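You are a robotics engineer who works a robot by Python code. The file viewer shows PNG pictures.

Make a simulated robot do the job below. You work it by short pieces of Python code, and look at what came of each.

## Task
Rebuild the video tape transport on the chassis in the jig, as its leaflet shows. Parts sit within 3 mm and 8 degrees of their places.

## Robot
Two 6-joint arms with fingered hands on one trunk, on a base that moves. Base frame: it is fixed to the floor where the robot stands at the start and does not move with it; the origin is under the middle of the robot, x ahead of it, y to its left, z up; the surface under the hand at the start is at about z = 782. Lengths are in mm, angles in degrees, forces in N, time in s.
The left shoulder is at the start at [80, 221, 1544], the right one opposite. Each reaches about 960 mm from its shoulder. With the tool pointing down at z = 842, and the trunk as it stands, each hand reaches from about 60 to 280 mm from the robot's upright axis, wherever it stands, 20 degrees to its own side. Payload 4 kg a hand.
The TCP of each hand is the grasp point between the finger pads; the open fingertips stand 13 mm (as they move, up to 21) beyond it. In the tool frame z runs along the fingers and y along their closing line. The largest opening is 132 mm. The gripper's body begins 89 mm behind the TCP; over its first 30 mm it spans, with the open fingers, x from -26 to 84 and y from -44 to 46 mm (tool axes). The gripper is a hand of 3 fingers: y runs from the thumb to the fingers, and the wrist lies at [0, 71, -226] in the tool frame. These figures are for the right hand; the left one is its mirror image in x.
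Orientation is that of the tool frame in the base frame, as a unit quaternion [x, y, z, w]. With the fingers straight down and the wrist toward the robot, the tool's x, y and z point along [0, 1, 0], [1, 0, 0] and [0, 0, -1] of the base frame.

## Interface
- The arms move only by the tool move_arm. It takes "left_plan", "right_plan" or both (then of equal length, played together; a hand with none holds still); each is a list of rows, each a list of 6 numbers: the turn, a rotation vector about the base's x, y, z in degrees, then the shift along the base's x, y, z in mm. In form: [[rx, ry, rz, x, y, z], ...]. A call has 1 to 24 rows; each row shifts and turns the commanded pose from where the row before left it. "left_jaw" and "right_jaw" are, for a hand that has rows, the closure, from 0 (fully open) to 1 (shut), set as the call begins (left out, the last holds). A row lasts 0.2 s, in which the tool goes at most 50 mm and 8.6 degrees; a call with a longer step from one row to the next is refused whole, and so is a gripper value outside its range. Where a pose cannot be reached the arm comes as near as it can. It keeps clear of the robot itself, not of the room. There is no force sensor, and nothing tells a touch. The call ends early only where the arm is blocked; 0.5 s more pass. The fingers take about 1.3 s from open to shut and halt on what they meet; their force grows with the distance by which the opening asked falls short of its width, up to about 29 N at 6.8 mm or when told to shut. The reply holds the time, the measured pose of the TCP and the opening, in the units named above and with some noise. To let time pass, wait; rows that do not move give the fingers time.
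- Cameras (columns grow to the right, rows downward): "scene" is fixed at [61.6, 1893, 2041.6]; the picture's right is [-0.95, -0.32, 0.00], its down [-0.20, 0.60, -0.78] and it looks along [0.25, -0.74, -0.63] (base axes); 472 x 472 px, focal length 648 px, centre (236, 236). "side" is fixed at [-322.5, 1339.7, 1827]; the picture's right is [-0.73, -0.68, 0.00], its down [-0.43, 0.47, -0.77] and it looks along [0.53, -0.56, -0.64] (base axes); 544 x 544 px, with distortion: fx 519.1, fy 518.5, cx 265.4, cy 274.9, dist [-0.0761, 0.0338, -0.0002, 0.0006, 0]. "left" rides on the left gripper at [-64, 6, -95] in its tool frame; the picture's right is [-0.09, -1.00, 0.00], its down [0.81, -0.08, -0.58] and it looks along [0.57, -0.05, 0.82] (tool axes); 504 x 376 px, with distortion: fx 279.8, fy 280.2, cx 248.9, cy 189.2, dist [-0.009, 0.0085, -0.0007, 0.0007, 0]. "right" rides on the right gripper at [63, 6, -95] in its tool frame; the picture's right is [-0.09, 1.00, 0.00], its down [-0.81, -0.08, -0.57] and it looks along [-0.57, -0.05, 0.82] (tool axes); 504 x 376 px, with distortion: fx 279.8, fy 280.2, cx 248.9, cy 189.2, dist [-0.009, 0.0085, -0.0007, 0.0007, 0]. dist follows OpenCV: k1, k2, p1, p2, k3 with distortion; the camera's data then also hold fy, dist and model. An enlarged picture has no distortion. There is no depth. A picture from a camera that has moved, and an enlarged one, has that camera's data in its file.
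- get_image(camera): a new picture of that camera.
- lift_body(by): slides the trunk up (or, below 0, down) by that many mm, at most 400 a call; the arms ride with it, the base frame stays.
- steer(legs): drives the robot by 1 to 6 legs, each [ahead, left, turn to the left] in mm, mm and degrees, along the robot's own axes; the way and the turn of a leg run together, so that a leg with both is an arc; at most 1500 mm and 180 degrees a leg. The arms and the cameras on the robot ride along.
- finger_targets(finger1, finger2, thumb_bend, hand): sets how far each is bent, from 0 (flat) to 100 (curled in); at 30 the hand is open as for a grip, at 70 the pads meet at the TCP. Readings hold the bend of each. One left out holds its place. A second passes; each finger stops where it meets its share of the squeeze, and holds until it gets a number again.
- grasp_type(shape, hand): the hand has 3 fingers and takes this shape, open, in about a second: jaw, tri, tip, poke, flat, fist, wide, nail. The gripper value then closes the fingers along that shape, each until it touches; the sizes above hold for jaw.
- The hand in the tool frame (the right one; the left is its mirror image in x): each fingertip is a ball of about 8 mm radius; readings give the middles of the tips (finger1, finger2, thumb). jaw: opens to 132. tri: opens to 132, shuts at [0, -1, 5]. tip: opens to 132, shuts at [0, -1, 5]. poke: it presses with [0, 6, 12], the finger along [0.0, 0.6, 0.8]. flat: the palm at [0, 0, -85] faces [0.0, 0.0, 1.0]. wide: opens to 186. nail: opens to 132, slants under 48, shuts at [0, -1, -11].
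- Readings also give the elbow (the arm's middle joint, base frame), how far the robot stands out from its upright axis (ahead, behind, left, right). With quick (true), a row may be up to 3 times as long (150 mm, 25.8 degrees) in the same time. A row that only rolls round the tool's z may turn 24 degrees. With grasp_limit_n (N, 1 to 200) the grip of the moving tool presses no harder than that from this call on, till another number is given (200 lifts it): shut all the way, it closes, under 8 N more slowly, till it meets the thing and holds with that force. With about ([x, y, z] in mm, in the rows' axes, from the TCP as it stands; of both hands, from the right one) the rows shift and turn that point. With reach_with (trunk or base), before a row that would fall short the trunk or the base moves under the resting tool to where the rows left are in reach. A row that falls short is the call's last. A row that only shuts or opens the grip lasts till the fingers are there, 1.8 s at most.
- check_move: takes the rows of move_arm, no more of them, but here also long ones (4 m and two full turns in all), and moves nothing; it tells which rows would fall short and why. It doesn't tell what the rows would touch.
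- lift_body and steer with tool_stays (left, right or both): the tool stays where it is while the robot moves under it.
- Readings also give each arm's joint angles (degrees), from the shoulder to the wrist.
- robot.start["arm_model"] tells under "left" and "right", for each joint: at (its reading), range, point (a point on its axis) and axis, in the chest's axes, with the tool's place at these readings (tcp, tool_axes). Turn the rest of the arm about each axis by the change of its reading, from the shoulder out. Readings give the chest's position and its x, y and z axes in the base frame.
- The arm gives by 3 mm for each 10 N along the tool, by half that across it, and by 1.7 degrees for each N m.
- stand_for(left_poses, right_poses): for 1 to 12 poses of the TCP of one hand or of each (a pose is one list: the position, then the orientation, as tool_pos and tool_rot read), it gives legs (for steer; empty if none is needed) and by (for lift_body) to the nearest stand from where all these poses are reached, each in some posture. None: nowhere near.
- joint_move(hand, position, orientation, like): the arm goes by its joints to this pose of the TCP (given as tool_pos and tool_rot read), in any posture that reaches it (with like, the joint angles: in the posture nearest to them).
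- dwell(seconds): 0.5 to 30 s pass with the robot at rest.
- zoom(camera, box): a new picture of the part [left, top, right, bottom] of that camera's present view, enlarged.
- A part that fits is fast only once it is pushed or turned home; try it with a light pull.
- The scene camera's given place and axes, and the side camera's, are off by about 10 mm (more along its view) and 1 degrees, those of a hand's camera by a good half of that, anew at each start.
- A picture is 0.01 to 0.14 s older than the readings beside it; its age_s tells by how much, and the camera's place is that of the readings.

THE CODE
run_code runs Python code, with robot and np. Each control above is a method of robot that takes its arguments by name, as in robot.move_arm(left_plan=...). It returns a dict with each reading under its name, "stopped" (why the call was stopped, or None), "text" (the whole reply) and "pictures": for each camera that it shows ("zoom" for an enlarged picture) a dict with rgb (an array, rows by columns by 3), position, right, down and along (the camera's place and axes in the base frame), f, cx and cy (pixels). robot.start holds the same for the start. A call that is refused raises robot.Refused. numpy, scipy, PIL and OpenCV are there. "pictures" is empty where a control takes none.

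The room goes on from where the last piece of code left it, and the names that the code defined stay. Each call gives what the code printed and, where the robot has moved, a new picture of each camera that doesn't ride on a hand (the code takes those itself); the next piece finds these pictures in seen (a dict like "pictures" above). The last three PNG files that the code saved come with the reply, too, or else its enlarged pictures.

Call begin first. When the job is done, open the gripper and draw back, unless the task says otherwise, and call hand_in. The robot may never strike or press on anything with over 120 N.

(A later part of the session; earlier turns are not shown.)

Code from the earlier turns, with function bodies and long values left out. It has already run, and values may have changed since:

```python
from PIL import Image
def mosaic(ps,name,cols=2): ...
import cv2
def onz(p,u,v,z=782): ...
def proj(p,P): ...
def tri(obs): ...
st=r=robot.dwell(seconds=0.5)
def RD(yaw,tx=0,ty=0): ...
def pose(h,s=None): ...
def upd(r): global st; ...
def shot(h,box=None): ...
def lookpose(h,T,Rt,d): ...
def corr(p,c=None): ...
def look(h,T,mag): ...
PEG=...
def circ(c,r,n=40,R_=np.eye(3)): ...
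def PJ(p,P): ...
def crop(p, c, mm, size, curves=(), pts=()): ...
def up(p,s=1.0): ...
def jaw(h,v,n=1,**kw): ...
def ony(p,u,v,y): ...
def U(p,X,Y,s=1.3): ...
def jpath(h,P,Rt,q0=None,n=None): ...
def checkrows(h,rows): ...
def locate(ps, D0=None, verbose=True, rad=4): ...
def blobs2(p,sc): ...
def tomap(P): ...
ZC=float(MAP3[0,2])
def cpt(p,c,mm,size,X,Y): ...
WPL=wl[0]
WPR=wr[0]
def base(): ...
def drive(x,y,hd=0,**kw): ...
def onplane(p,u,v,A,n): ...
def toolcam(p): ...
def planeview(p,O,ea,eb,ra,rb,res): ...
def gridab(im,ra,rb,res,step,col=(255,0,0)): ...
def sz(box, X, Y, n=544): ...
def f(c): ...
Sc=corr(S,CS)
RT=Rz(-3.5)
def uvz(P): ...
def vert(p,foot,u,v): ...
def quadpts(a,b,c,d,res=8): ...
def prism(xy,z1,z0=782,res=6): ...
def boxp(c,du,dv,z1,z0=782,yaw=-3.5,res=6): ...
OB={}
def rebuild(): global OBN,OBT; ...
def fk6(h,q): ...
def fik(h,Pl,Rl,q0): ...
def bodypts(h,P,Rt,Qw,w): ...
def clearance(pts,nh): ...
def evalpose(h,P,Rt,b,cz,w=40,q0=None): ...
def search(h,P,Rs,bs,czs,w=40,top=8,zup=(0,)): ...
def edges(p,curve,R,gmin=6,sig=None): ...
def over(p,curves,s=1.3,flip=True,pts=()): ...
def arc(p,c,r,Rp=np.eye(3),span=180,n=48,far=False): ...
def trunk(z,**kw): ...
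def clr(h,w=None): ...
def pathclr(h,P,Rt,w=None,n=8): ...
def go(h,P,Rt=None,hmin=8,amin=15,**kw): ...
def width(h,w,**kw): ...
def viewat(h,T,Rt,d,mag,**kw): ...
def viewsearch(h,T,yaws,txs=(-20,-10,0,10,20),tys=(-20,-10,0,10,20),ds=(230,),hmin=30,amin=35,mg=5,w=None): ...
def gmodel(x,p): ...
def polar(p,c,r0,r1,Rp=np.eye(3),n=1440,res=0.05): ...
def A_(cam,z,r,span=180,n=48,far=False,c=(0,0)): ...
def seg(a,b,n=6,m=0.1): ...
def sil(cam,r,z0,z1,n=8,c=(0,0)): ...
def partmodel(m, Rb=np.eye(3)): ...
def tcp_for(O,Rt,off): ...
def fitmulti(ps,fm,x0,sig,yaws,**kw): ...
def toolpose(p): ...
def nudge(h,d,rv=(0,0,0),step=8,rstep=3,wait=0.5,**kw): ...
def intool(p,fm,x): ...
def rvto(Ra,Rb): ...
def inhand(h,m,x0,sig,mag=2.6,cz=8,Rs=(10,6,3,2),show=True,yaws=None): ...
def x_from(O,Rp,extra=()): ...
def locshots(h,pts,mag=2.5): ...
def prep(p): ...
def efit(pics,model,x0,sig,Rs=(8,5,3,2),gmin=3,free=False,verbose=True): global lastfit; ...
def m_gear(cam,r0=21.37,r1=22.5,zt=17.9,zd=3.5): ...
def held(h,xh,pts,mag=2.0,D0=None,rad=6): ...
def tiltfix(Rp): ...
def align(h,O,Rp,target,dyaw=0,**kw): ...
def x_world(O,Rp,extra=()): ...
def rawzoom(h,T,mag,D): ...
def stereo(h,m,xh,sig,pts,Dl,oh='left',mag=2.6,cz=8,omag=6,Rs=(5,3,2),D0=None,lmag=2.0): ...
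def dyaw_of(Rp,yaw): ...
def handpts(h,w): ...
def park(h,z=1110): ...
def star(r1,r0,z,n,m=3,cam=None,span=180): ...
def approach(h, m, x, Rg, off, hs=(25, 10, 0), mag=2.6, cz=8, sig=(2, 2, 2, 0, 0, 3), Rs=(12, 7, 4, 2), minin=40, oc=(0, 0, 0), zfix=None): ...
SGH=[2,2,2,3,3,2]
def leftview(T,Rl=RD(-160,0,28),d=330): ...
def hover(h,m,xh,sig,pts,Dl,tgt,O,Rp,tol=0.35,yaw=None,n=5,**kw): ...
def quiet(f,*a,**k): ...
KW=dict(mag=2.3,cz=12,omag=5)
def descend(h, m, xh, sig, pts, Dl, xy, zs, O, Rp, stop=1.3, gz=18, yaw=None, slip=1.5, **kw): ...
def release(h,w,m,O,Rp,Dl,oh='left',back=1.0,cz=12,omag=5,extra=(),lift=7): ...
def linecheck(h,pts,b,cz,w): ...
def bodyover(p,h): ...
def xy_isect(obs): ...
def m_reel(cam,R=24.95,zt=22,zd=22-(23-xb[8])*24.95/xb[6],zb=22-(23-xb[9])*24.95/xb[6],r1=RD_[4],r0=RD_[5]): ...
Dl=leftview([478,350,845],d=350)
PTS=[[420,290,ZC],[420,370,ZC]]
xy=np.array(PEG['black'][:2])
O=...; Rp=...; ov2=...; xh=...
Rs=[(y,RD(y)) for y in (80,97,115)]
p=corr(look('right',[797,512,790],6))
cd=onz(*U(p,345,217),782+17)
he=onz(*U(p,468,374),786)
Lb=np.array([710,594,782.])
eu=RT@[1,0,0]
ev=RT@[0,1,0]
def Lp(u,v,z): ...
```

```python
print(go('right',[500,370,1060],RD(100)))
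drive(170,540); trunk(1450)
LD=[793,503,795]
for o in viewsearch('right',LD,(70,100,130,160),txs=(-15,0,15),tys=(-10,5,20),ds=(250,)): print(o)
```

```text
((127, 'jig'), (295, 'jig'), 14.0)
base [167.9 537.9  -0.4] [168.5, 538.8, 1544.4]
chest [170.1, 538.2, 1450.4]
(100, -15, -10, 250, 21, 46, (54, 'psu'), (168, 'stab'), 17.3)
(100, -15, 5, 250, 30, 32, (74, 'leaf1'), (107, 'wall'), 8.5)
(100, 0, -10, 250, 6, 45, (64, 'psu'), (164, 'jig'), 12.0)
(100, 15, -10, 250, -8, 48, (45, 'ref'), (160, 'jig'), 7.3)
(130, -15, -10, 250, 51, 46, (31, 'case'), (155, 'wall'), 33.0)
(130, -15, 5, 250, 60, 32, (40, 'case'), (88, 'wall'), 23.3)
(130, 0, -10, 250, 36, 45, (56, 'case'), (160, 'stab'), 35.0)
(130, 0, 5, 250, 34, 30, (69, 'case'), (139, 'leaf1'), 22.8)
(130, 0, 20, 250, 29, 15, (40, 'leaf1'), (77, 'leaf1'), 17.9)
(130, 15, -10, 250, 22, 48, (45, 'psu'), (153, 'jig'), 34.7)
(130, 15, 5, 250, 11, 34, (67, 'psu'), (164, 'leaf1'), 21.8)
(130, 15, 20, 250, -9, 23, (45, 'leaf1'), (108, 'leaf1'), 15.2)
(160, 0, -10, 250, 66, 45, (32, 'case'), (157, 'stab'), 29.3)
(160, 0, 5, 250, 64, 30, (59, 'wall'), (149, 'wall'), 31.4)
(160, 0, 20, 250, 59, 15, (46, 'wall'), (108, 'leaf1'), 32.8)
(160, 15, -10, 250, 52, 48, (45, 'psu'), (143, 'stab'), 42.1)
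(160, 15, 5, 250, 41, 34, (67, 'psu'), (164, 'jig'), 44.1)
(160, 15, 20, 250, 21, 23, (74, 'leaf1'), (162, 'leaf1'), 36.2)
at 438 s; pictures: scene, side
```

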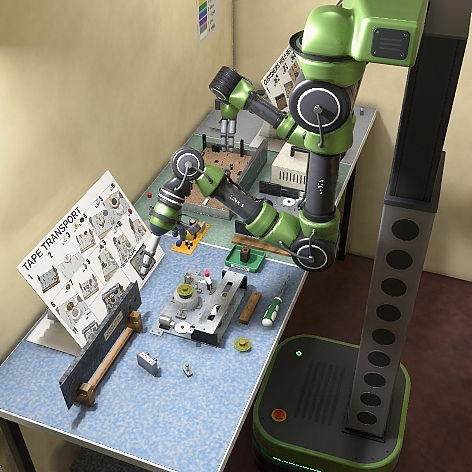

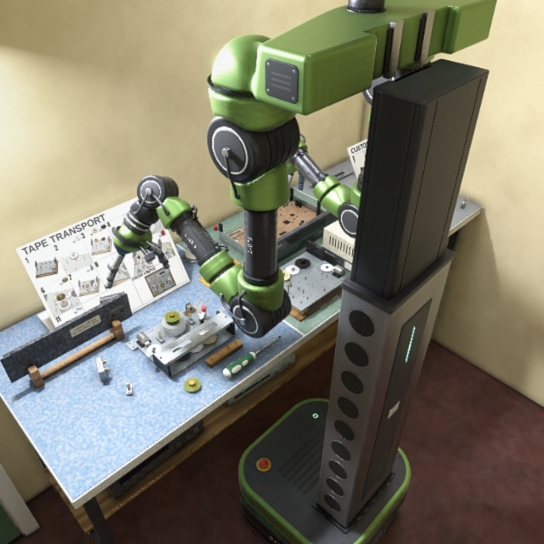

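```python
print(go('left',[560,960,1030],RD(-95,0,10)))
ld=[]
print(go('right',[660,420,990],RD(115,0,0)))
ld.append(viewat('right',LD,RD(110,10,-10),250,3.2))
ld.append(viewat('right',LD,RD(145,5,18),250,3.2))
ld.append(viewat('right',LD,RD(160,-5,0),250,3.2))
mosaic([up(p,1.3) for p in ld]+[up(shot('right'),1.3)],'a.png')
```

```text
((123, 'panel'), (199, 'ref'), 13.6)
((86, 'case'), (139, 'stab'), 4.8)
((52, 'psu'), (157, 'jig'), 6.8)
((56, 'psu'), (115, 'leaf1'), 17.9)
((49, 'case'), (117, 'leaf1'), 28.2)
at 449 s; pictures: scene, side, a.png
```

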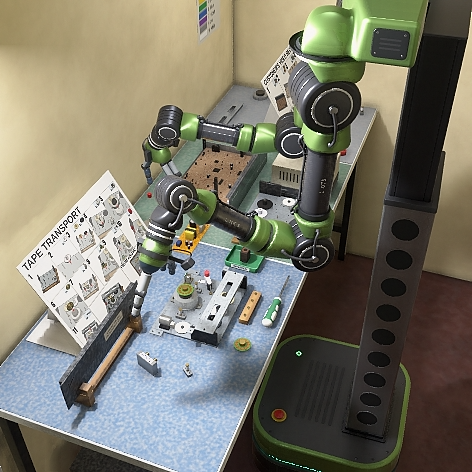

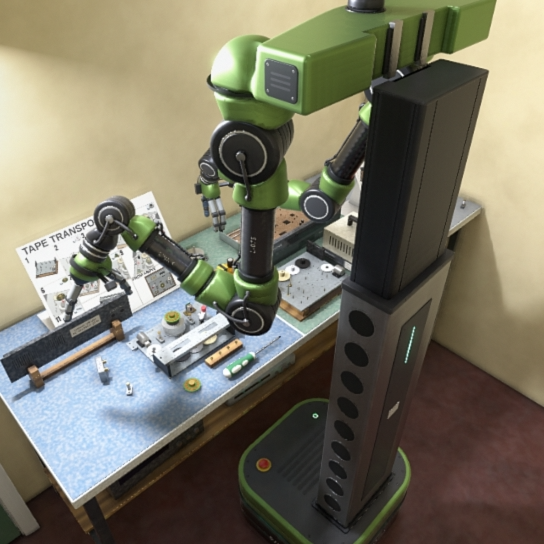

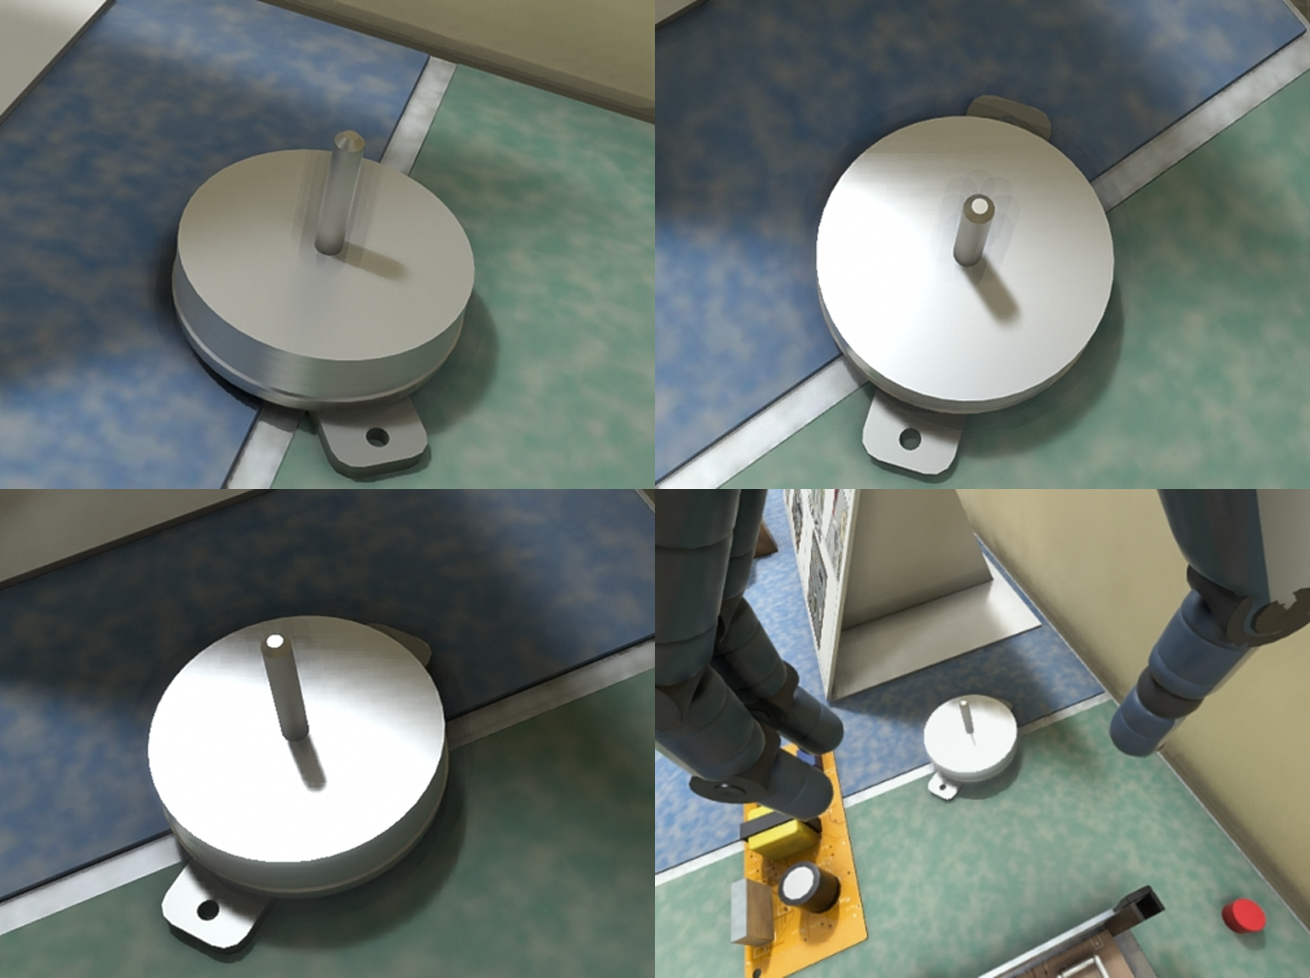

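```python
tp=tri([U(ld[0],348,136),U(ld[1],980,205),U(ld[2],274,640)]); ho=tri([U(ld[0],377,437),U(ld[1],910,438),U(ld[2],208,909)]); print(tp,ho)
yw=np.degrees(np.arctan2(*(tp[0]-ho[0])[[1,0]])); print(yw,np.linalg.norm((tp[0]-ho[0])[:2]))
def vis_cyl(pts,cam,r,z0,z1):
    # True where the sight line to cam is not blocked by the upright cylinder
    t=np.linspace(0.01,0.6,60)[None,:,None]; Q=pts[:,None,:]*(1-t)+np.array(cam)*t
    return ~np.any((np.hypot(Q[...,0],Q[...,1])<r)&(Q[...,2]>z0)&(Q[...,2]<z1),1)
def m_low(cam,R=31,zt=22,zs=54,ze=4,hx=38,ex=45,ey=10,both=False):
    cs=[A_(cam,zt,R,n=90),A_(cam,zs,1.3,n=12),A_(cam,zt,3,70,10)]+sil(cam,3,zt+2,zs-3,10)
    for s in ((1,-1) if both else (1 if cam[0]>0 else -1,)):
        cs+=[A_(cam,ze,2.35,n=24,c=(s*hx,0)),seg([s*ex,-ey+4,ze],[s*ex,ey-4,ze],8),seg([s*33,ey,ze],[s*(ex-4),ey,ze],6),seg([s*33,-ey,ze],[s*(ex-4),-ey,ze],6)]
    return cs
fl_=partmodel(m_low)
x,ps=efit(ld,fl_,[tp[0][0],tp[0][1],ho[0][2]-4,0,0,yw,31,22,tp[0][2]-ho[0][2]+4,4,38,45,10],[1,1,1,0,0,2,1,3,2,0,1,1,1],Rs=(12,8,5,3,2),free=True)
LOW=x.copy()
def unwrap(p,c,r,z0,z1,res=0.15):
    t=np.radians(np.arange(-180,180,0.3)); z=np.arange(z1,z0,-res); Tg,Zg=np.meshgrid(t,z)
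    P=np.c_[c[0]+r*np.cos(Tg).ravel(),c[1]+r*np.sin(Tg).ravel(),c[2]+Zg.ravel()]
    uv=PJ(p,P).astype(np.float32).reshape(*Tg.shape,2); im=cv2.remap(np.asarray(p['rgb']).astype(np.uint8),uv[...,0],uv[...,1],cv2.INTER_LINEAR)
    d=p['position'][:2]-c[:2]; im[:,np.cos(t-np.arctan2(d[1],d[0]))<0.15]=0
    for zz_ in range(0,int(z1),5): im[int((z1-zz_)/res),::12]=(255,0,0)
    return im
Image.fromarray(np.concatenate([unwrap(p,x[:3],31.4,-2,26) for p in ps],0)).save('b.png')
mosaic([over(p,fl_(x,p)) for p in ps],'a.png')
```

```text
(array([786.83, 502.49, 830.46]), array([0.62, 0.97, 0.77])) (array([755.04, 481.3 , 785.3 ]), array([0.65, 0.88, 0.67]))
33.679739927639666 38.20558195324617
fit [788.84 502.88 776.18   0.     0.    33.42  31.84  20.41  50.99   4.    38.95  45.2   10.33] inl 424 / 528 med 0.09 sd [0.65 0.62 1.11 0.04 0.17 0.11]
at 449 s; pictures: b.png, a.png
```

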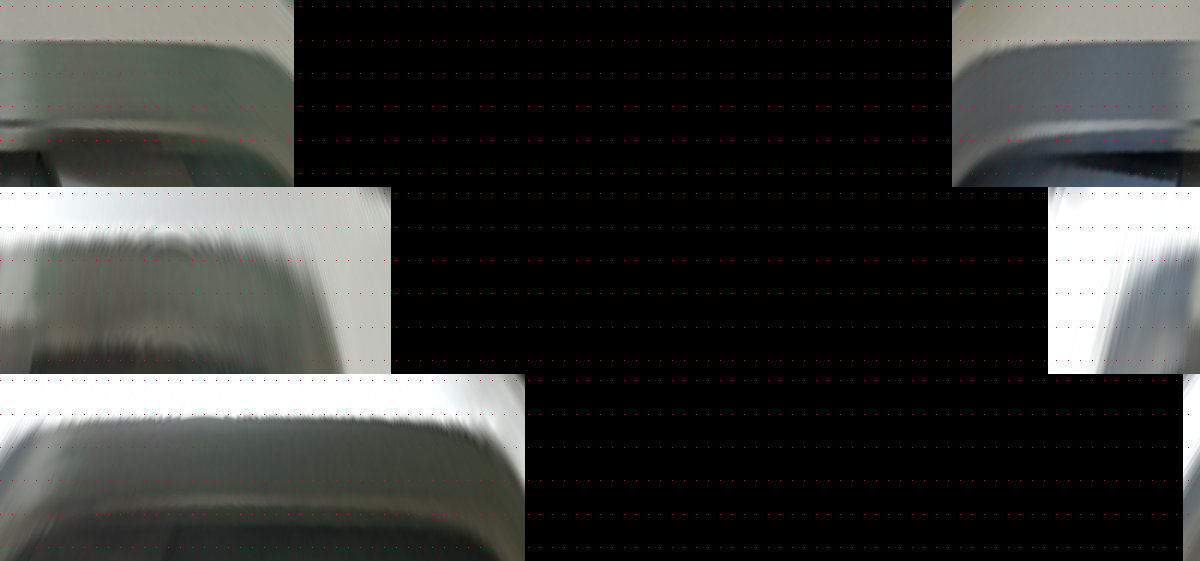

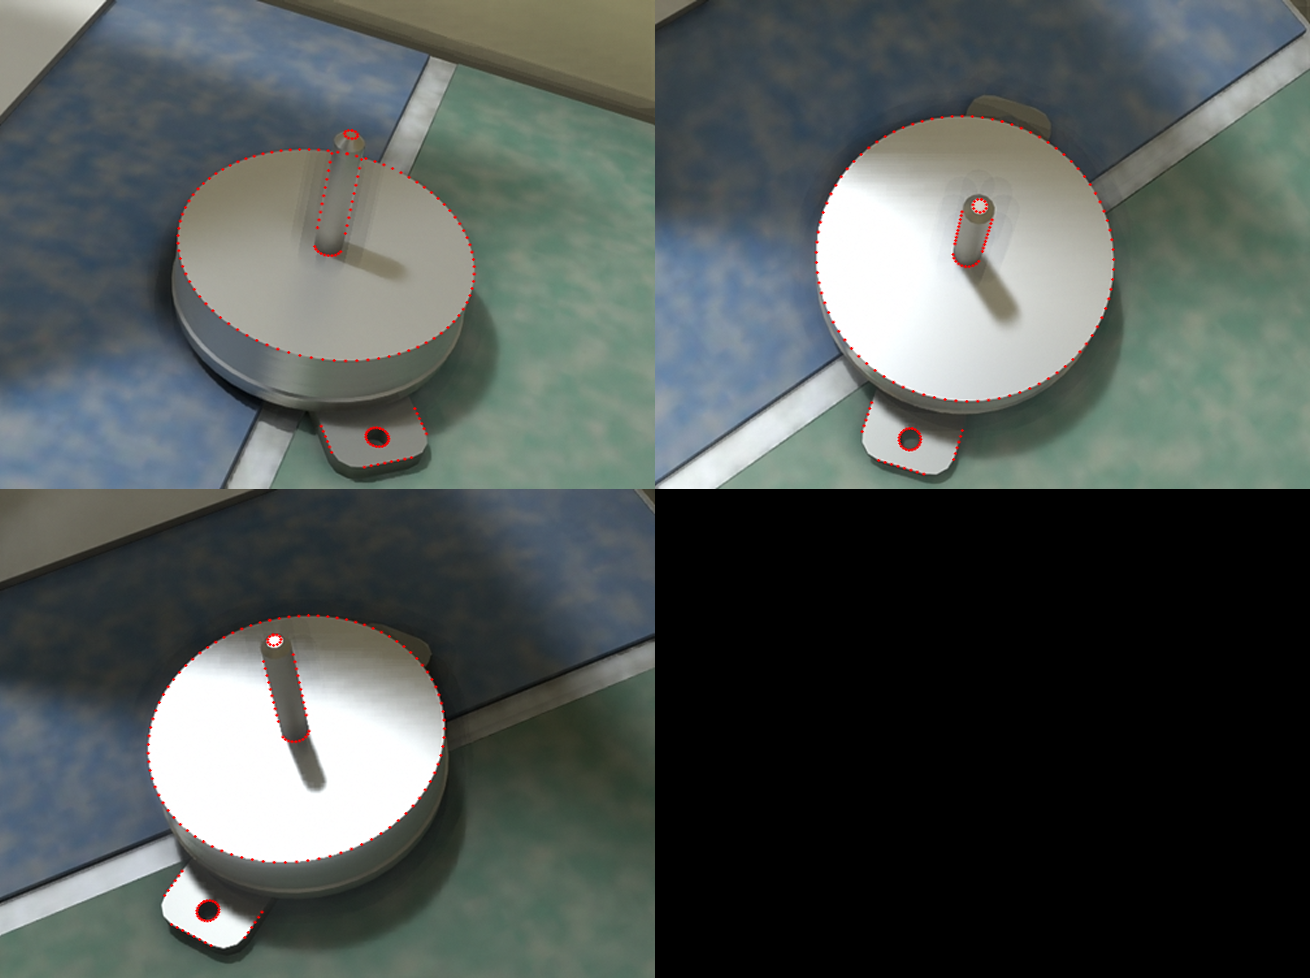

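```python
x,ps=efit(ld,fl_,[787.5,502.5,781.5,0,0,33.4,31,20,49.8,4,37.9,44,10],[1,1,1,0,0,2,0,1,1,0,1,1,1],Rs=(12,8,5,3,2),free=True)
m_low.__defaults__=tuple(x[6:])+(False,); x=x[:6].copy()
width('right',78)
PSI=124; Rg=RD(x[5]+PSI); Pg=tcp_for(x[:3],Rg,[0,1.2,18])
print(go('right',Pg+[0,0,110],Rg)); print(go('right',Pg+[0,0,60],Rg,step=20)); upd(robot.dwell(seconds=0.5))
x,xh,ovs=approach('right',m_low,x,Rg,[0,1.2,18],hs=(30,12,0,0),cz=15,mag=1.6,sig=(1.5,1.5,1.5,0,0,1),Rs=(8,5,3,2))
print(clr('right'))
mosaic(ovs[1:],'a.png')
```

```text
fit [786.54 502.   781.63   0.     0.    33.47  31.    20.05  49.77   4.    37.98  44.01  10.06] inl 408 / 528 med 0.1 sd [0.5  0.29 0.46 0.05 0.07 0.1 ]
((42, 'wall'), (125, 'leaf1'), 30.0)
((42, 'wall'), (102, 'leaf1'), 41.6)
fit [785.81 501.72 781.84   0.     0.    33.3 ] inl 146 / 176 med 0.12 sd [0.03 0.04 0.1  0.09]
   move [  1.33   2.33 -30.55] [ 0.04  0.19 -0.06]
fit [785.87 501.44 781.61   0.     0.    33.65] inl 145 / 176 med 0.12 sd [0.02 0.03 0.07 0.08]
   move [ -1.1    0.31 -18.56] [ 0.2   0.24 -0.26]
fit [786.66 500.1  781.09   0.     0.    33.37] inl 142 / 176 med 0.15 sd [0.02 0.03 0.05 0.07]
   move [  0.13   0.34 -11.8 ] [-0.42 -0.13  0.33]
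fit [787.43 501.52 782.06   0.     0.    33.47] inl 122 / 176 med 0.12 sd [0.02 0.03 0.05 0.06]
   move [0.57 0.65 0.37] [0.06 0.02 0.31]
fit [786.78 501.7  781.83   0.     0.    33.52] inl 118 / 176 med 0.14 sd [0.02 0.03 0.05 0.06]
in tool [ 0.05  1.53 17.86]
((29, 'psu'), (79, 'leaf1'))
at 459 s; pictures: scene, side, a.png
```

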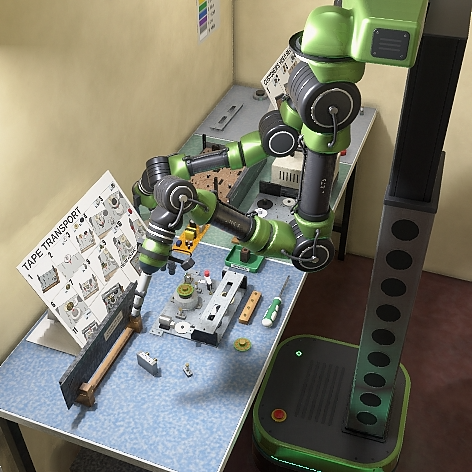

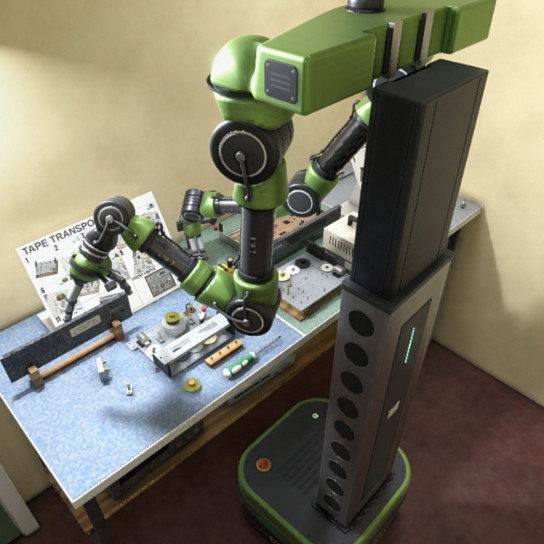

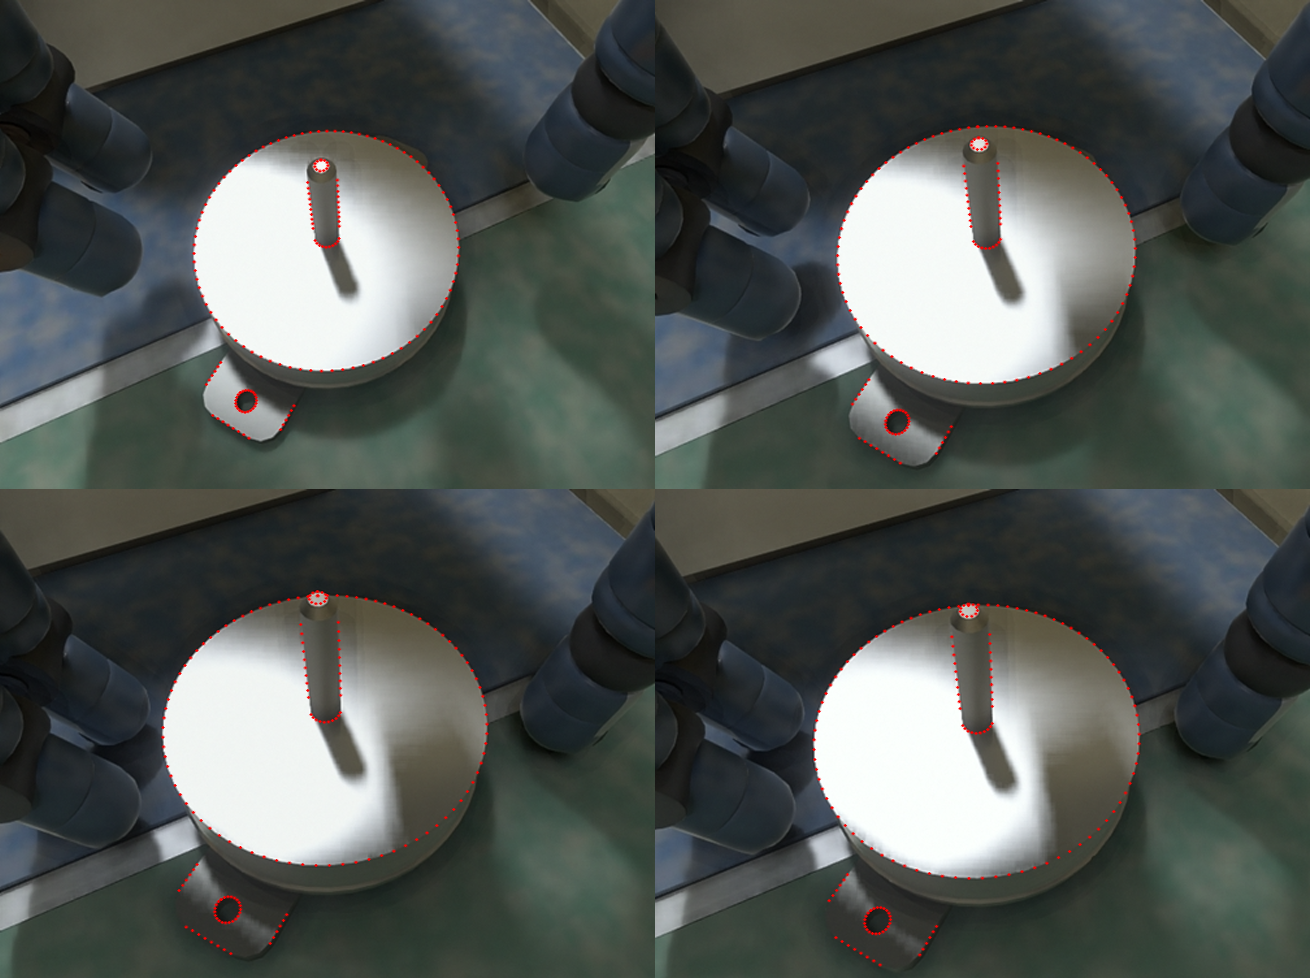

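```python
width('right',55,grasp_limit_n=7); jaw('right',1-55/132,n=3); print(st['right_gripper_width'],st['right_fingertips'])
jaw('right',1-54/132,n=5,grasp_limit_n=14); print(st['right_gripper_width'],st['right_fingertips'])
xh,o1=inhand('right',m_low,xh,SGH,mag=1.6,cz=15,Rs=(8,5,3,2))
nudge('right',[0,0,16]); upd(robot.dwell(seconds=2))
xh,o2=inhand('right',m_low,xh,SGH,mag=1.6,cz=15,Rs=(8,5,3,2)); print(st['right_gripper_width'],st['right_fingertips'])
mosaic([o1,o2],'a.png')
```

```text
56.1 [[11.4, 36.6, 5.3], [-12.1, 34.8, 5.5], [0.4, -37.8, 5.0]]
55.5 [[11.4, 36.6, 5.3], [-12.1, 34.8, 5.5], [-0.4, -35.6, 4.4]]
fit [  0.2    0.41  17.44   0.45   0.4  145.58] inl 135 / 176 med 0.12 sd [0.04 0.03 0.05 0.08 0.08 0.07]
fit [  0.17   0.41  17.46   0.44   0.45 145.51] inl 113 / 176 med 0.12 sd [0.05 0.03 0.05 0.09 0.08 0.09]
55.5 [[11.4, 36.6, 5.3], [-12.1, 34.8, 5.5], [-0.4, -35.6, 4.4]]
at 466 s; pictures: scene, side, a.png
```

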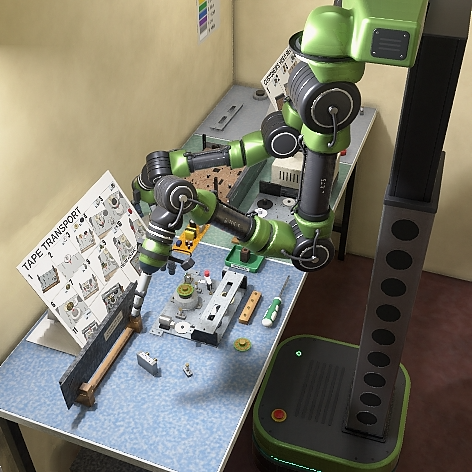

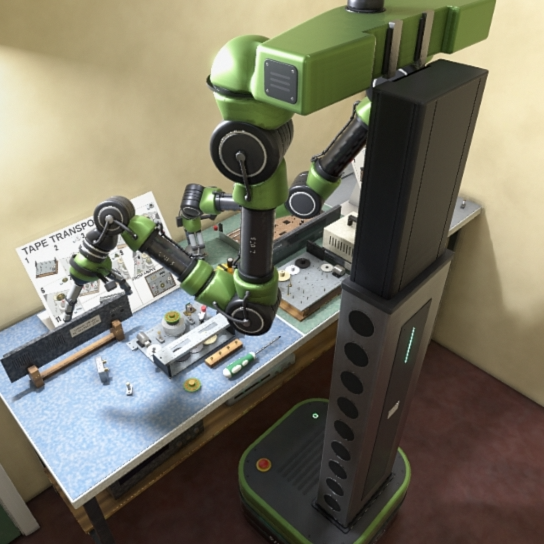

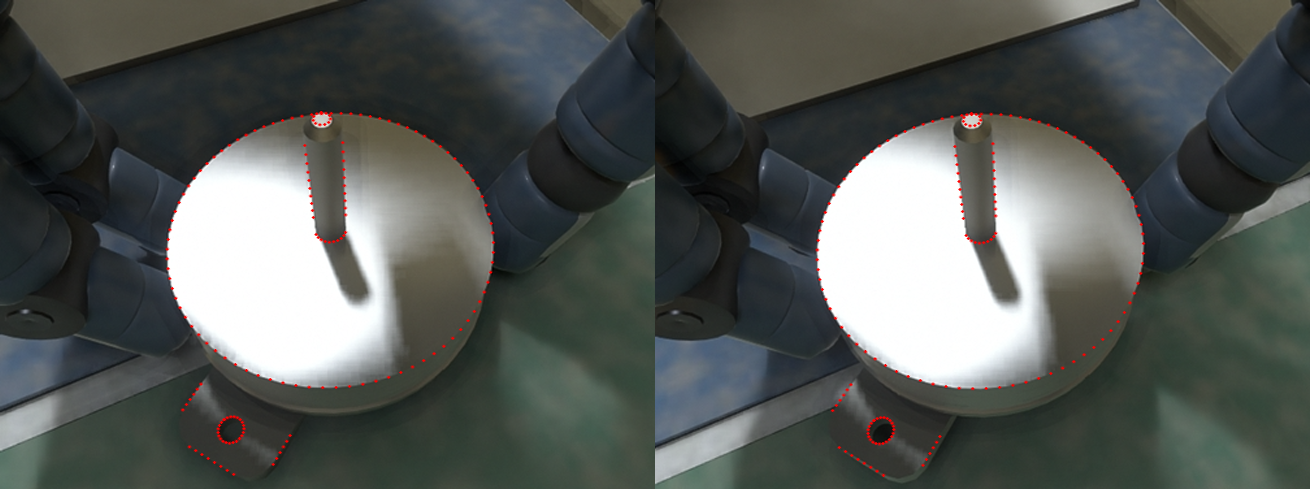

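```python
P0=pose('right')[0]
print(go('right',P0+[-5,0,110],Rg,step=20)); print(go('right',[690,440,985],RD(130),step=20,rstep=5))
for k,v in PEG.items():
    if k in('beige','black','idler'): continue
    OB['p_'+k]=np.concatenate([circ([v[0],v[1],ZC+z],v[2],7) for z in np.arange(1,v[3]+.1,1.5)])
OB['plate']=boxp((412,369),185,245,ZC)
OB['jig']=np.r_[boxp(WPL,72,7,862,res=3),boxp(WPR,72,7,862,res=3),boxp((366,283),32,30,845,res=4),boxp((410,284),42,42,825,res=4)]
def nofloor(f,*a,**k):
    sv=OB.pop('plate'); rebuild()
    try: return f(*a,**k)
    finally: OB['plate']=sv; rebuild()
DC=(np.array(PEG['drumf'][:2])+PEG['drumn'][:2])/2; DY=np.degrees(np.arctan2(*(np.array(PEG['drumf'][:2])-PEG['drumn'][:2])[[1,0]])); print(DC,DY)
_=nofloor(search,'right',[*DC,ZC+17.5],[(120,RD(120))],[(x,y,0) for x in(-40,0,40) for y in(600,660,720)],(1545,1580),w=70,zup=(0,60,140),top=8)
```

```text
((39, 'leaf1'), (89, 'leaf1'), 39.8)
((62, 'wall'), (148, 'wall'), 14.5)
[384.98 373.05] -3.735648065927727
12 120 (-40, 600, 0) 1545 [-10.  -8.  85. -41. -68. -97.] 46.9 (6, 'p_gLn') (168, 'p_pinch')
12 120 (-40, 600, 0) 1580 [-10.  -5.  77. -43. -63. -93.] 51.6 (6, 'p_gLn') (168, 'p_pinch')
12 120 (-40, 660, 0) 1545 [   1.   -8.   86.  -39.  -61. -106.] 53.8 (6, 'p_gLn') (168, 'p_pinch')
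12 120 (-40, 660, 0) 1580 [   1.   -6.   78.  -42.  -56. -102.] 58.6 (6, 'p_gLn') (168, 'p_pinch')
12 120 (-40, 720, 0) 1545 [  12.   -7.   85.  -36.  -55. -116.] 55.5 (6, 'p_gLn') (168, 'p_pinch')
12 120 (-40, 720, 0) 1580 [  12.   -5.   77.  -39.  -50. -112.] 60.4 (6, 'p_gLn') (168, 'p_pinch')
12 120 (0, 600, 0) 1545 [-12. -13.  91. -41. -69. -96.] 46.3 (6, 'p_gLn') (168, 'p_pinch')
12 120 (0, 600, 0) 1580 [-12. -11.  82. -43. -64. -91.] 50.8 (6, 'p_gLn') (168, 'p_pinch')
at 470 s; pictures: scene, side
```

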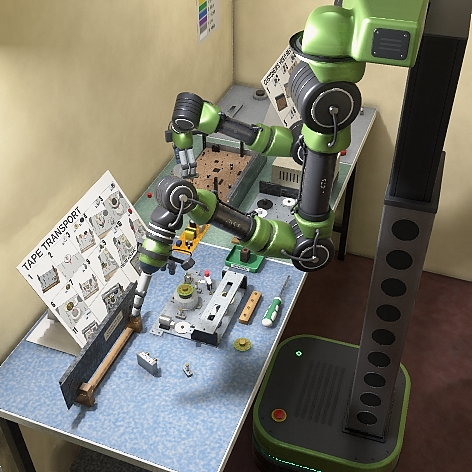

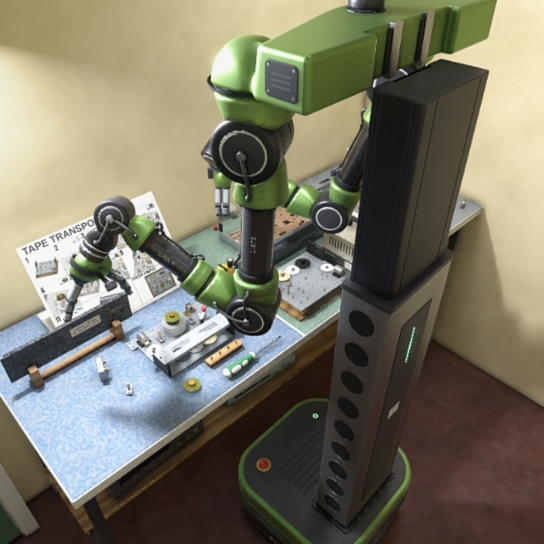

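```python
def m_low(cam,R=31,zt=20.05,zs=49.8,ze=4,hx=37.95,ex=44,ey=10.05):
    cs=[A_(cam,zt,R,n=90),A_(cam,zs,1.3,n=12),A_(cam,zt,3,70,10)]+sil(cam,3,zt+2,zs-3,10)
    both=abs(cam[0])<0.5*abs(cam[1])
    for s in ((1,-1) if both else (1 if cam[0]>0 else -1,)):
        cs+=[A_(cam,ze,2.35,n=24,c=(s*hx,0)),seg([s*ex,-ey+4,ze],[s*ex,ey-4,ze],8),seg([s*33,ey,ze],[s*(ex-4),ey,ze],6),seg([s*33,-ey,ze],[s*(ex-4),-ey,ze],6)]
    return cs
trunk(1560); drive(-20,660)
print(go('right',[390,375,960],RD(120),step=25)); print(go('right',[385,373,885],RD(120),step=20))
def leftview(T,Rl=RD(-160,0,28),d=330,via=True):
    b=base()
    if via: print(go('left',[b[0]+380,b[1]+140,1060],RD(-135,0,20)))
    print(go('left',lookpose('left',T,Rl,d),Rl)); upd(robot.dwell(seconds=0.5))
    fl,pl_=locshots('left',[[400,340,ZC],[400,420,ZC]],3); Dl,n=locate(pl_,rad=8); return Dl
Dl=leftview([390,373,835],RD(-178,0,25),d=340)
xh,o3=inhand('right',m_low,xh,SGH,mag=1.6,cz=15,Rs=(8,5,3,2))
PTS=[[410,320,ZC],[390,430,ZC]]; KW=dict(mag=1.6,cz=15,omag=4,lmag=1.7)
O,Rp,xh,ov,pb=stereo('right',m_low,xh,SGH,PTS,Dl,**KW); print(O,tiltfix(Rp),dyaw_of(Rp,DY),xh)
mosaic(ov+[up(shot('right'),1.3),up(shot('left'),1.3)],'a.png')
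```

```text
chest [170.3, 538.6, 1559.5]
base [-21.7 664.2  -0.2] [-17.6, 664.6, 1560.8]
((106, 'p_pinch'), (288, 'p_pinch'), 16.5)
((45, 'p_gLn'), (217, 'p_pinch'), 39.4)
((196, 'ref'), (399, 'ref'), 10.0)
((89, 'ref'), (274, 'ref'), 17.5)
locate n 22 D [-0.14  0.14 -0.09  0.39  0.08 -0.14] rms 0.66 sd [0.07 0.06 0.09]
fit [  0.4    0.18  17.74   0.27   0.48 145.33] inl 114 / 176 med 0.16 sd [0.05 0.04 0.06 0.1  0.09 0.09]
locate n 12 D [ 0.12 -0.02 -0.08 -1.3   1.75 -0.81] rms 1.19 sd [0.07 0.07 0.04]
fit [384.47 373.63 865.66   0.02  -0.59  -4.91] inl 114 / 176 med 0.15 sd [0.06 0.05 0.08 0.11 0.11 0.09]
fit [384.51 373.47 865.88  -0.23  -0.82  -5.13] inl 188 / 396 med 0.23 sd [0.03 0.03 0.03 0.07 0.05 0.07]
[384.51 373.47 865.88] [ 0.23  0.82 -0.  ] 1.3958746346686155 [  0.53  -0.02  17.51   0.68   0.47 145.08]
at 484 s; pictures: scene, side, a.png
```

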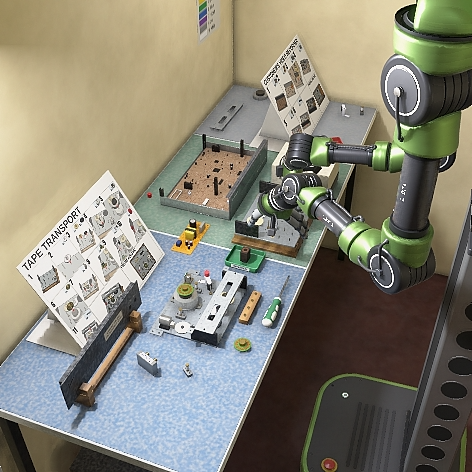

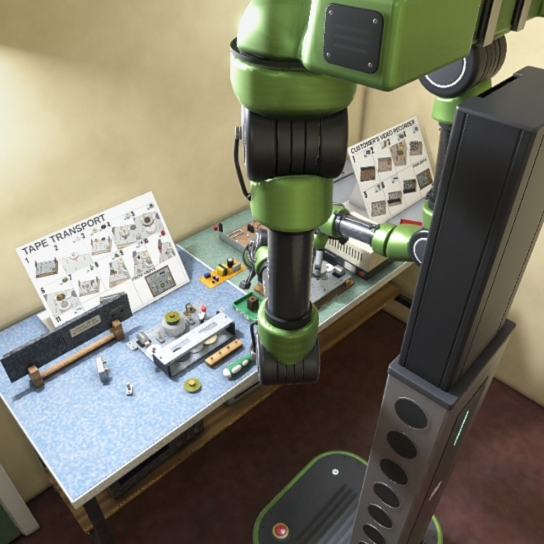

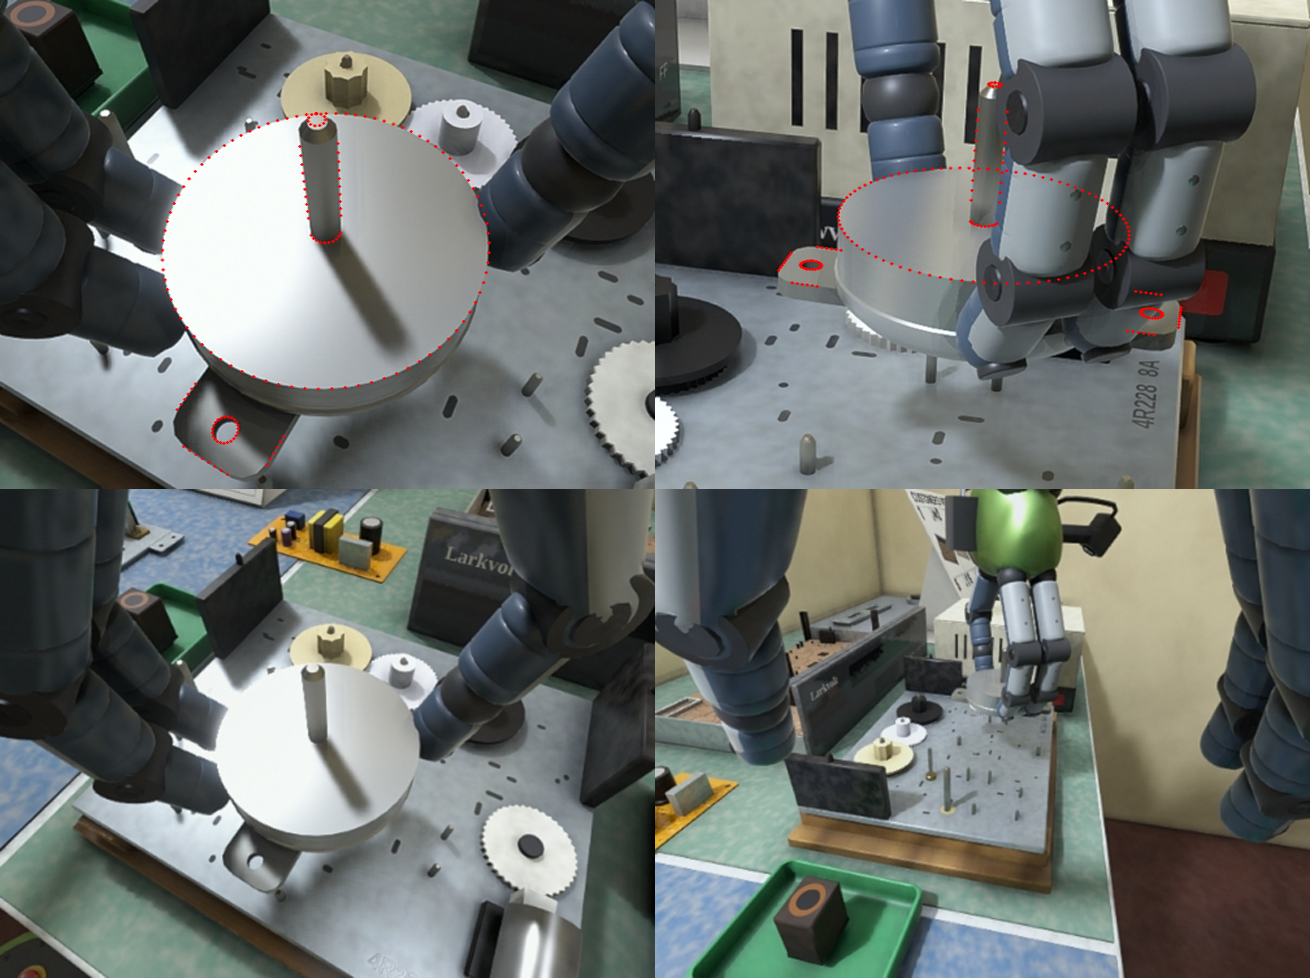

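```python
O,Rp,xh,ov=quiet(hover,'right',m_low,xh,SGH,PTS,Dl,np.r_[DC,ZC+22],O,Rp,yaw=DY,n=1,**KW)
O,Rp,xh,ov=quiet(hover,'right',m_low,xh,SGH,PTS,Dl,np.r_[DC,ZC+12.5],O,Rp,yaw=DY,**KW)
def holecheck(cam,D,O,Rp,holes,pegs,zt,mag=6,mm=30):
    out=[]
    for hpos,k in zip(holes,pegs):
        H=O+Rp@np.array(hpos); pg=PEG[k]; p=rawzoom(cam,H,mag,D)
        out.append(crop(p,H-[0,0,5],mm,330,[circ(H,2.0),circ([pg[0],pg[1],ZC],pg[2]),np.array([[pg[0],pg[1],ZC],[pg[0],pg[1],H[2]]])])[::-1,::-1])
    return out
_,_,D=held('right',xh,PTS,1.7)
mosaic(holecheck('left',Dl,O,Rp,[(38,0,4),(-38,0,4)],['drumf','drumn'],4)+holecheck('right',D,O,Rp,[(-38,0,4)],['drumn'],4,mag=4),'b.png',3)
mosaic(ov,'a.png')
```

```text
>> hover err [ 0.63  1.42 -0.14] tilt [-0.29  0.09] dyaw 0.12 | inl 166 / 396 med 0.23 | ['locate n 10']
>> hover err [-0.66  0.99 -0.24] tilt [ 0.3  -0.49] dyaw 0.25 | inl 155 / 396 med 0.32 | ['locate n 11']
>> hover err [-0.3  -0.15  0.41] tilt [-0.15  0.38] dyaw -0.07 | inl 170 / 396 med 0.29 | ['locate n 11']
locate n 11 D [ 0.01 -0.03 -0.12  0.14  1.31  0.24] rms 1.21 sd [0.02 0.02 0.03]
at 489 s; pictures: scene, side, b.png, a.png
```

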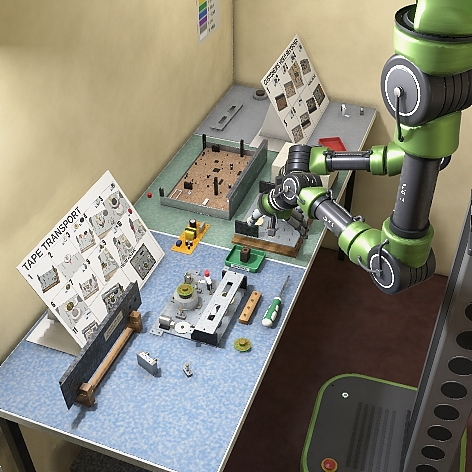

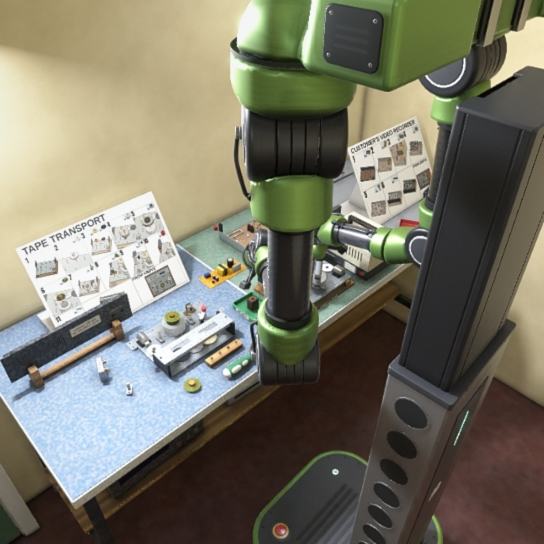

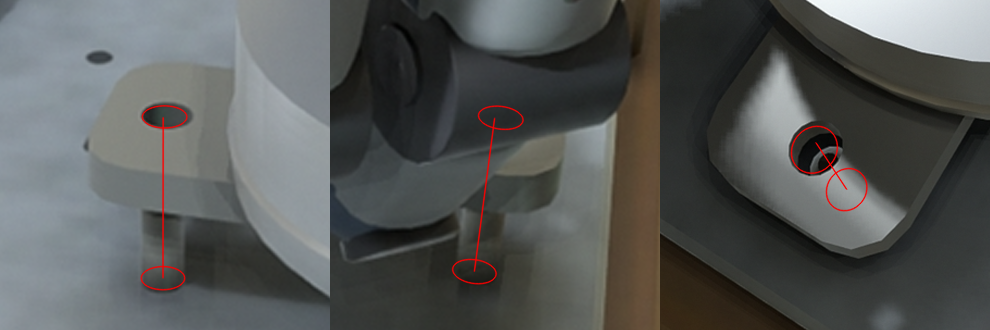

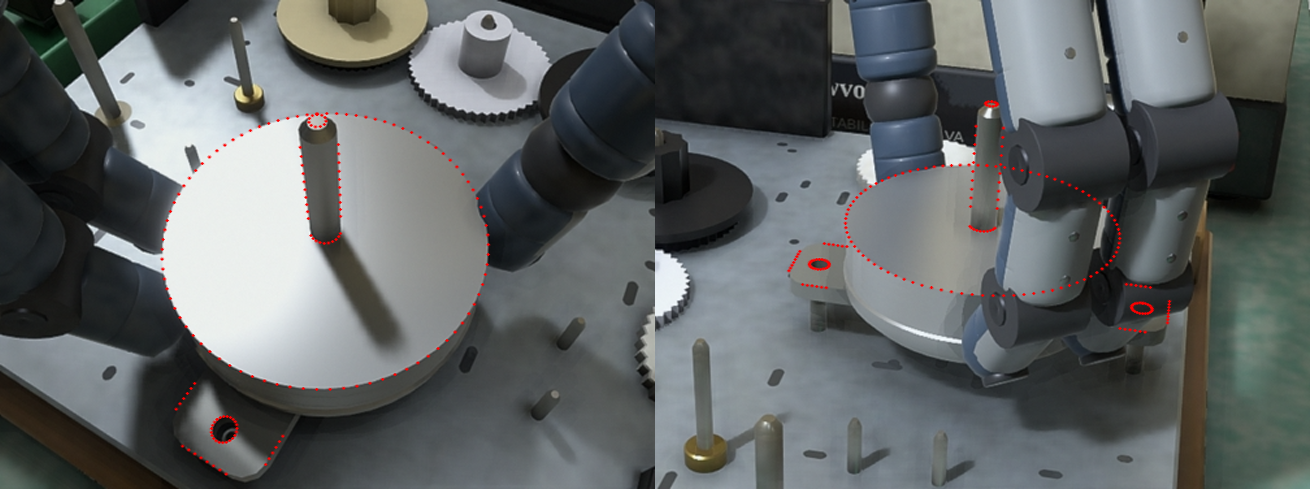

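```python
O,Rp,xh,ov2=quiet(descend,'right',m_low,xh,SGH,PTS,Dl,DC,ZC+np.array([7.5,3.5,0.2]),O,Rp,stop=1.6,yaw=DY,gz=3,**KW)
if O[2]-ZC<1.5:
    O,Rp,xh,ov2=quiet(descend,'right',m_low,xh,SGH,PTS,Dl,DC,ZC+np.array([-1.8]),O,Rp,stop=3,yaw=DY,gz=3,**KW)
mosaic(ov2,'a.png')
```

```text
>> z-target -0.44 z-ZC 7.06 err [-0.42  0.15] tilt [-0.16  0.64] dyaw -0.15 slip [-0.09 -0.19 -0.04  0.12  0.16  0.07] | inl 164 / 396 med 0.35 | ['locate n 11']
>> z-target 0.34 z-ZC 3.84 err [0.31 0.11] tilt [-0.15  0.5 ] dyaw -0.05 slip [ 0.08  0.03  0.06 -0.08 -0.07 -0.07] | inl 175 / 396 med 0.33 | ['locate n 11']
>> z-target -0.19 z-ZC 0.01 err [0.03 0.01] tilt [-0.12  0.48] dyaw -0.08 slip [-0.03  0.    0.04  0.02  0.    0.04] | inl 171 / 396 med 0.36 | ['locate n 10']
>> z-target 1.46 z-ZC -0.34 err [0.34 0.42] tilt [-0.15 -0.02] dyaw -0.19 slip [ 0.16  0.01 -0.27 -0.25 -0.37  0.09] | inl 160 / 396 med 0.29 | ['locate n 10']
at 494 s; pictures: scene, side, a.png
```

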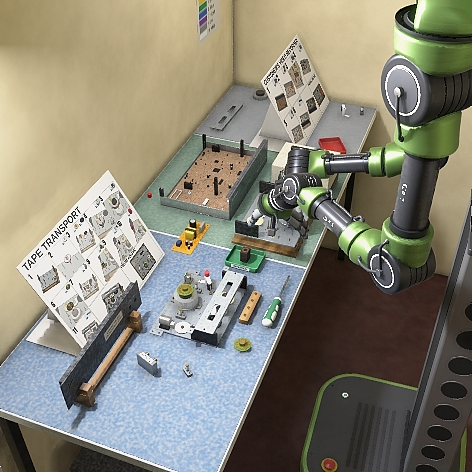

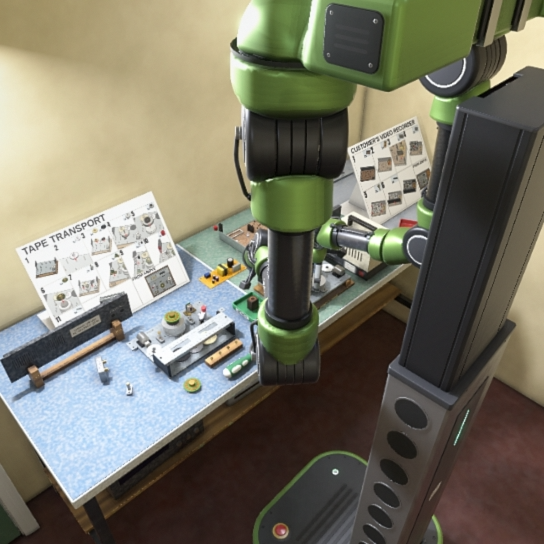

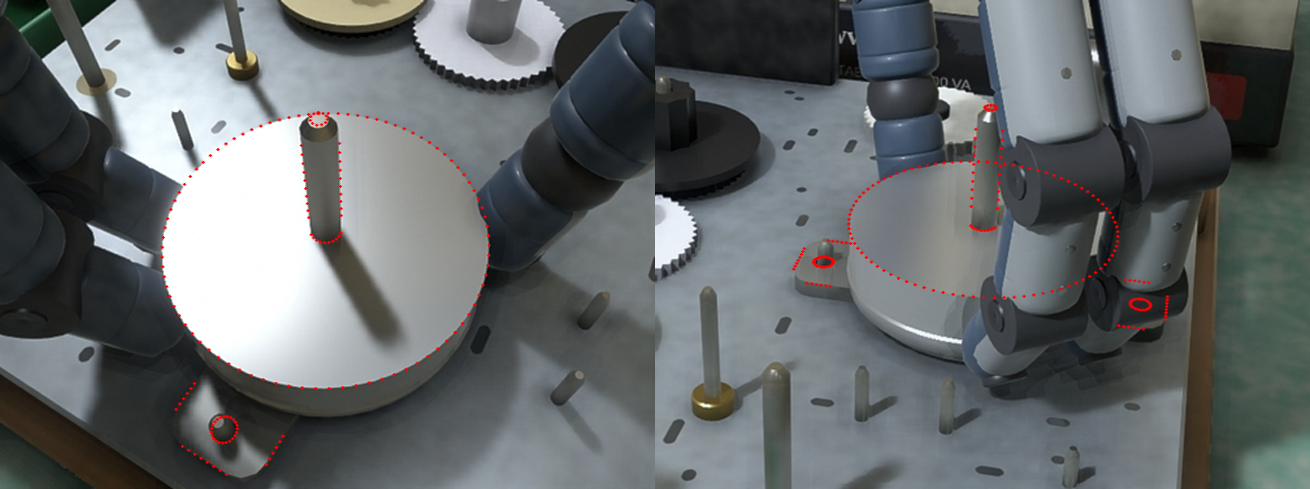

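```python
ov=release('right',69,m_low,O,Rp,Dl,back=1.3,cz=15,omag=4,lift=10)
nudge('right',[0,0,55],step=10,wait=0)
OB['low']=np.r_[np.concatenate([circ([*DC,ZC+z],31.5,60) for z in (5,10,15,20)]+[circ([*DC,ZC+20],r_,40) for r_ in (8,16,24)]),boxp(DC,88,20,ZC+4,ZC,res=4),np.concatenate([circ([*DC,ZC+z],3,7) for z in np.arange(20,50.1,2)])]; rebuild()
width('right',100)
print(go('right',[350,373,930],RD(90))); upd(robot.dwell(seconds=0.5))
full,ps=locshots('right',[[400,320,ZC],[400,430,ZC]],2.2); D,n=locate(ps)
pa=rawzoom('right',[*DC,ZC+22],2.6,D); pb=rawzoom('left',[*DC,ZC+22],4.5,Dl)
fl_=partmodel(m_low); x,_=efit([pa,pb],fl_,[*DC,ZC,0,0,DY],[1,1,1,1,1,1],Rs=(5,3,2)); SH=x[:2].copy(); ZL=x[2]; print(x[:2]-DC,x[2]-ZC)
mosaic([over(pa,fl_(x,pa)),over(pb,fl_(x,pb))],'a.png')
```

```text
68.3 [[11.7, 42.4, 5.1], [-12.2, 41.5, 4.7], [0.6, -42.3, 3.6]]
fit [385.37 371.84 815.71  -0.13  -0.01  -3.35] inl 72 / 220 med 0.16 sd [0.05 0.34 0.21 0.13 0.12 0.2 ]
after release [385.37 371.84  -0.9 ]
((53, 'jig'), (221, 'low'), 23.8)
locate n 19 D [-0.01 -0.02 -0.18 -0.78  1.98  0.35] rms 0.71 sd [0.08 0.07 0.09]
fit [385.43 372.92 816.24   0.1    0.11  -3.73] inl 241 / 396 med 0.2 sd [0.03 0.03 0.03 0.05 0.05 0.07]
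[ 0.45 -0.13] -0.37467420984989985
at 502 s; pictures: scene, side, a.png
```

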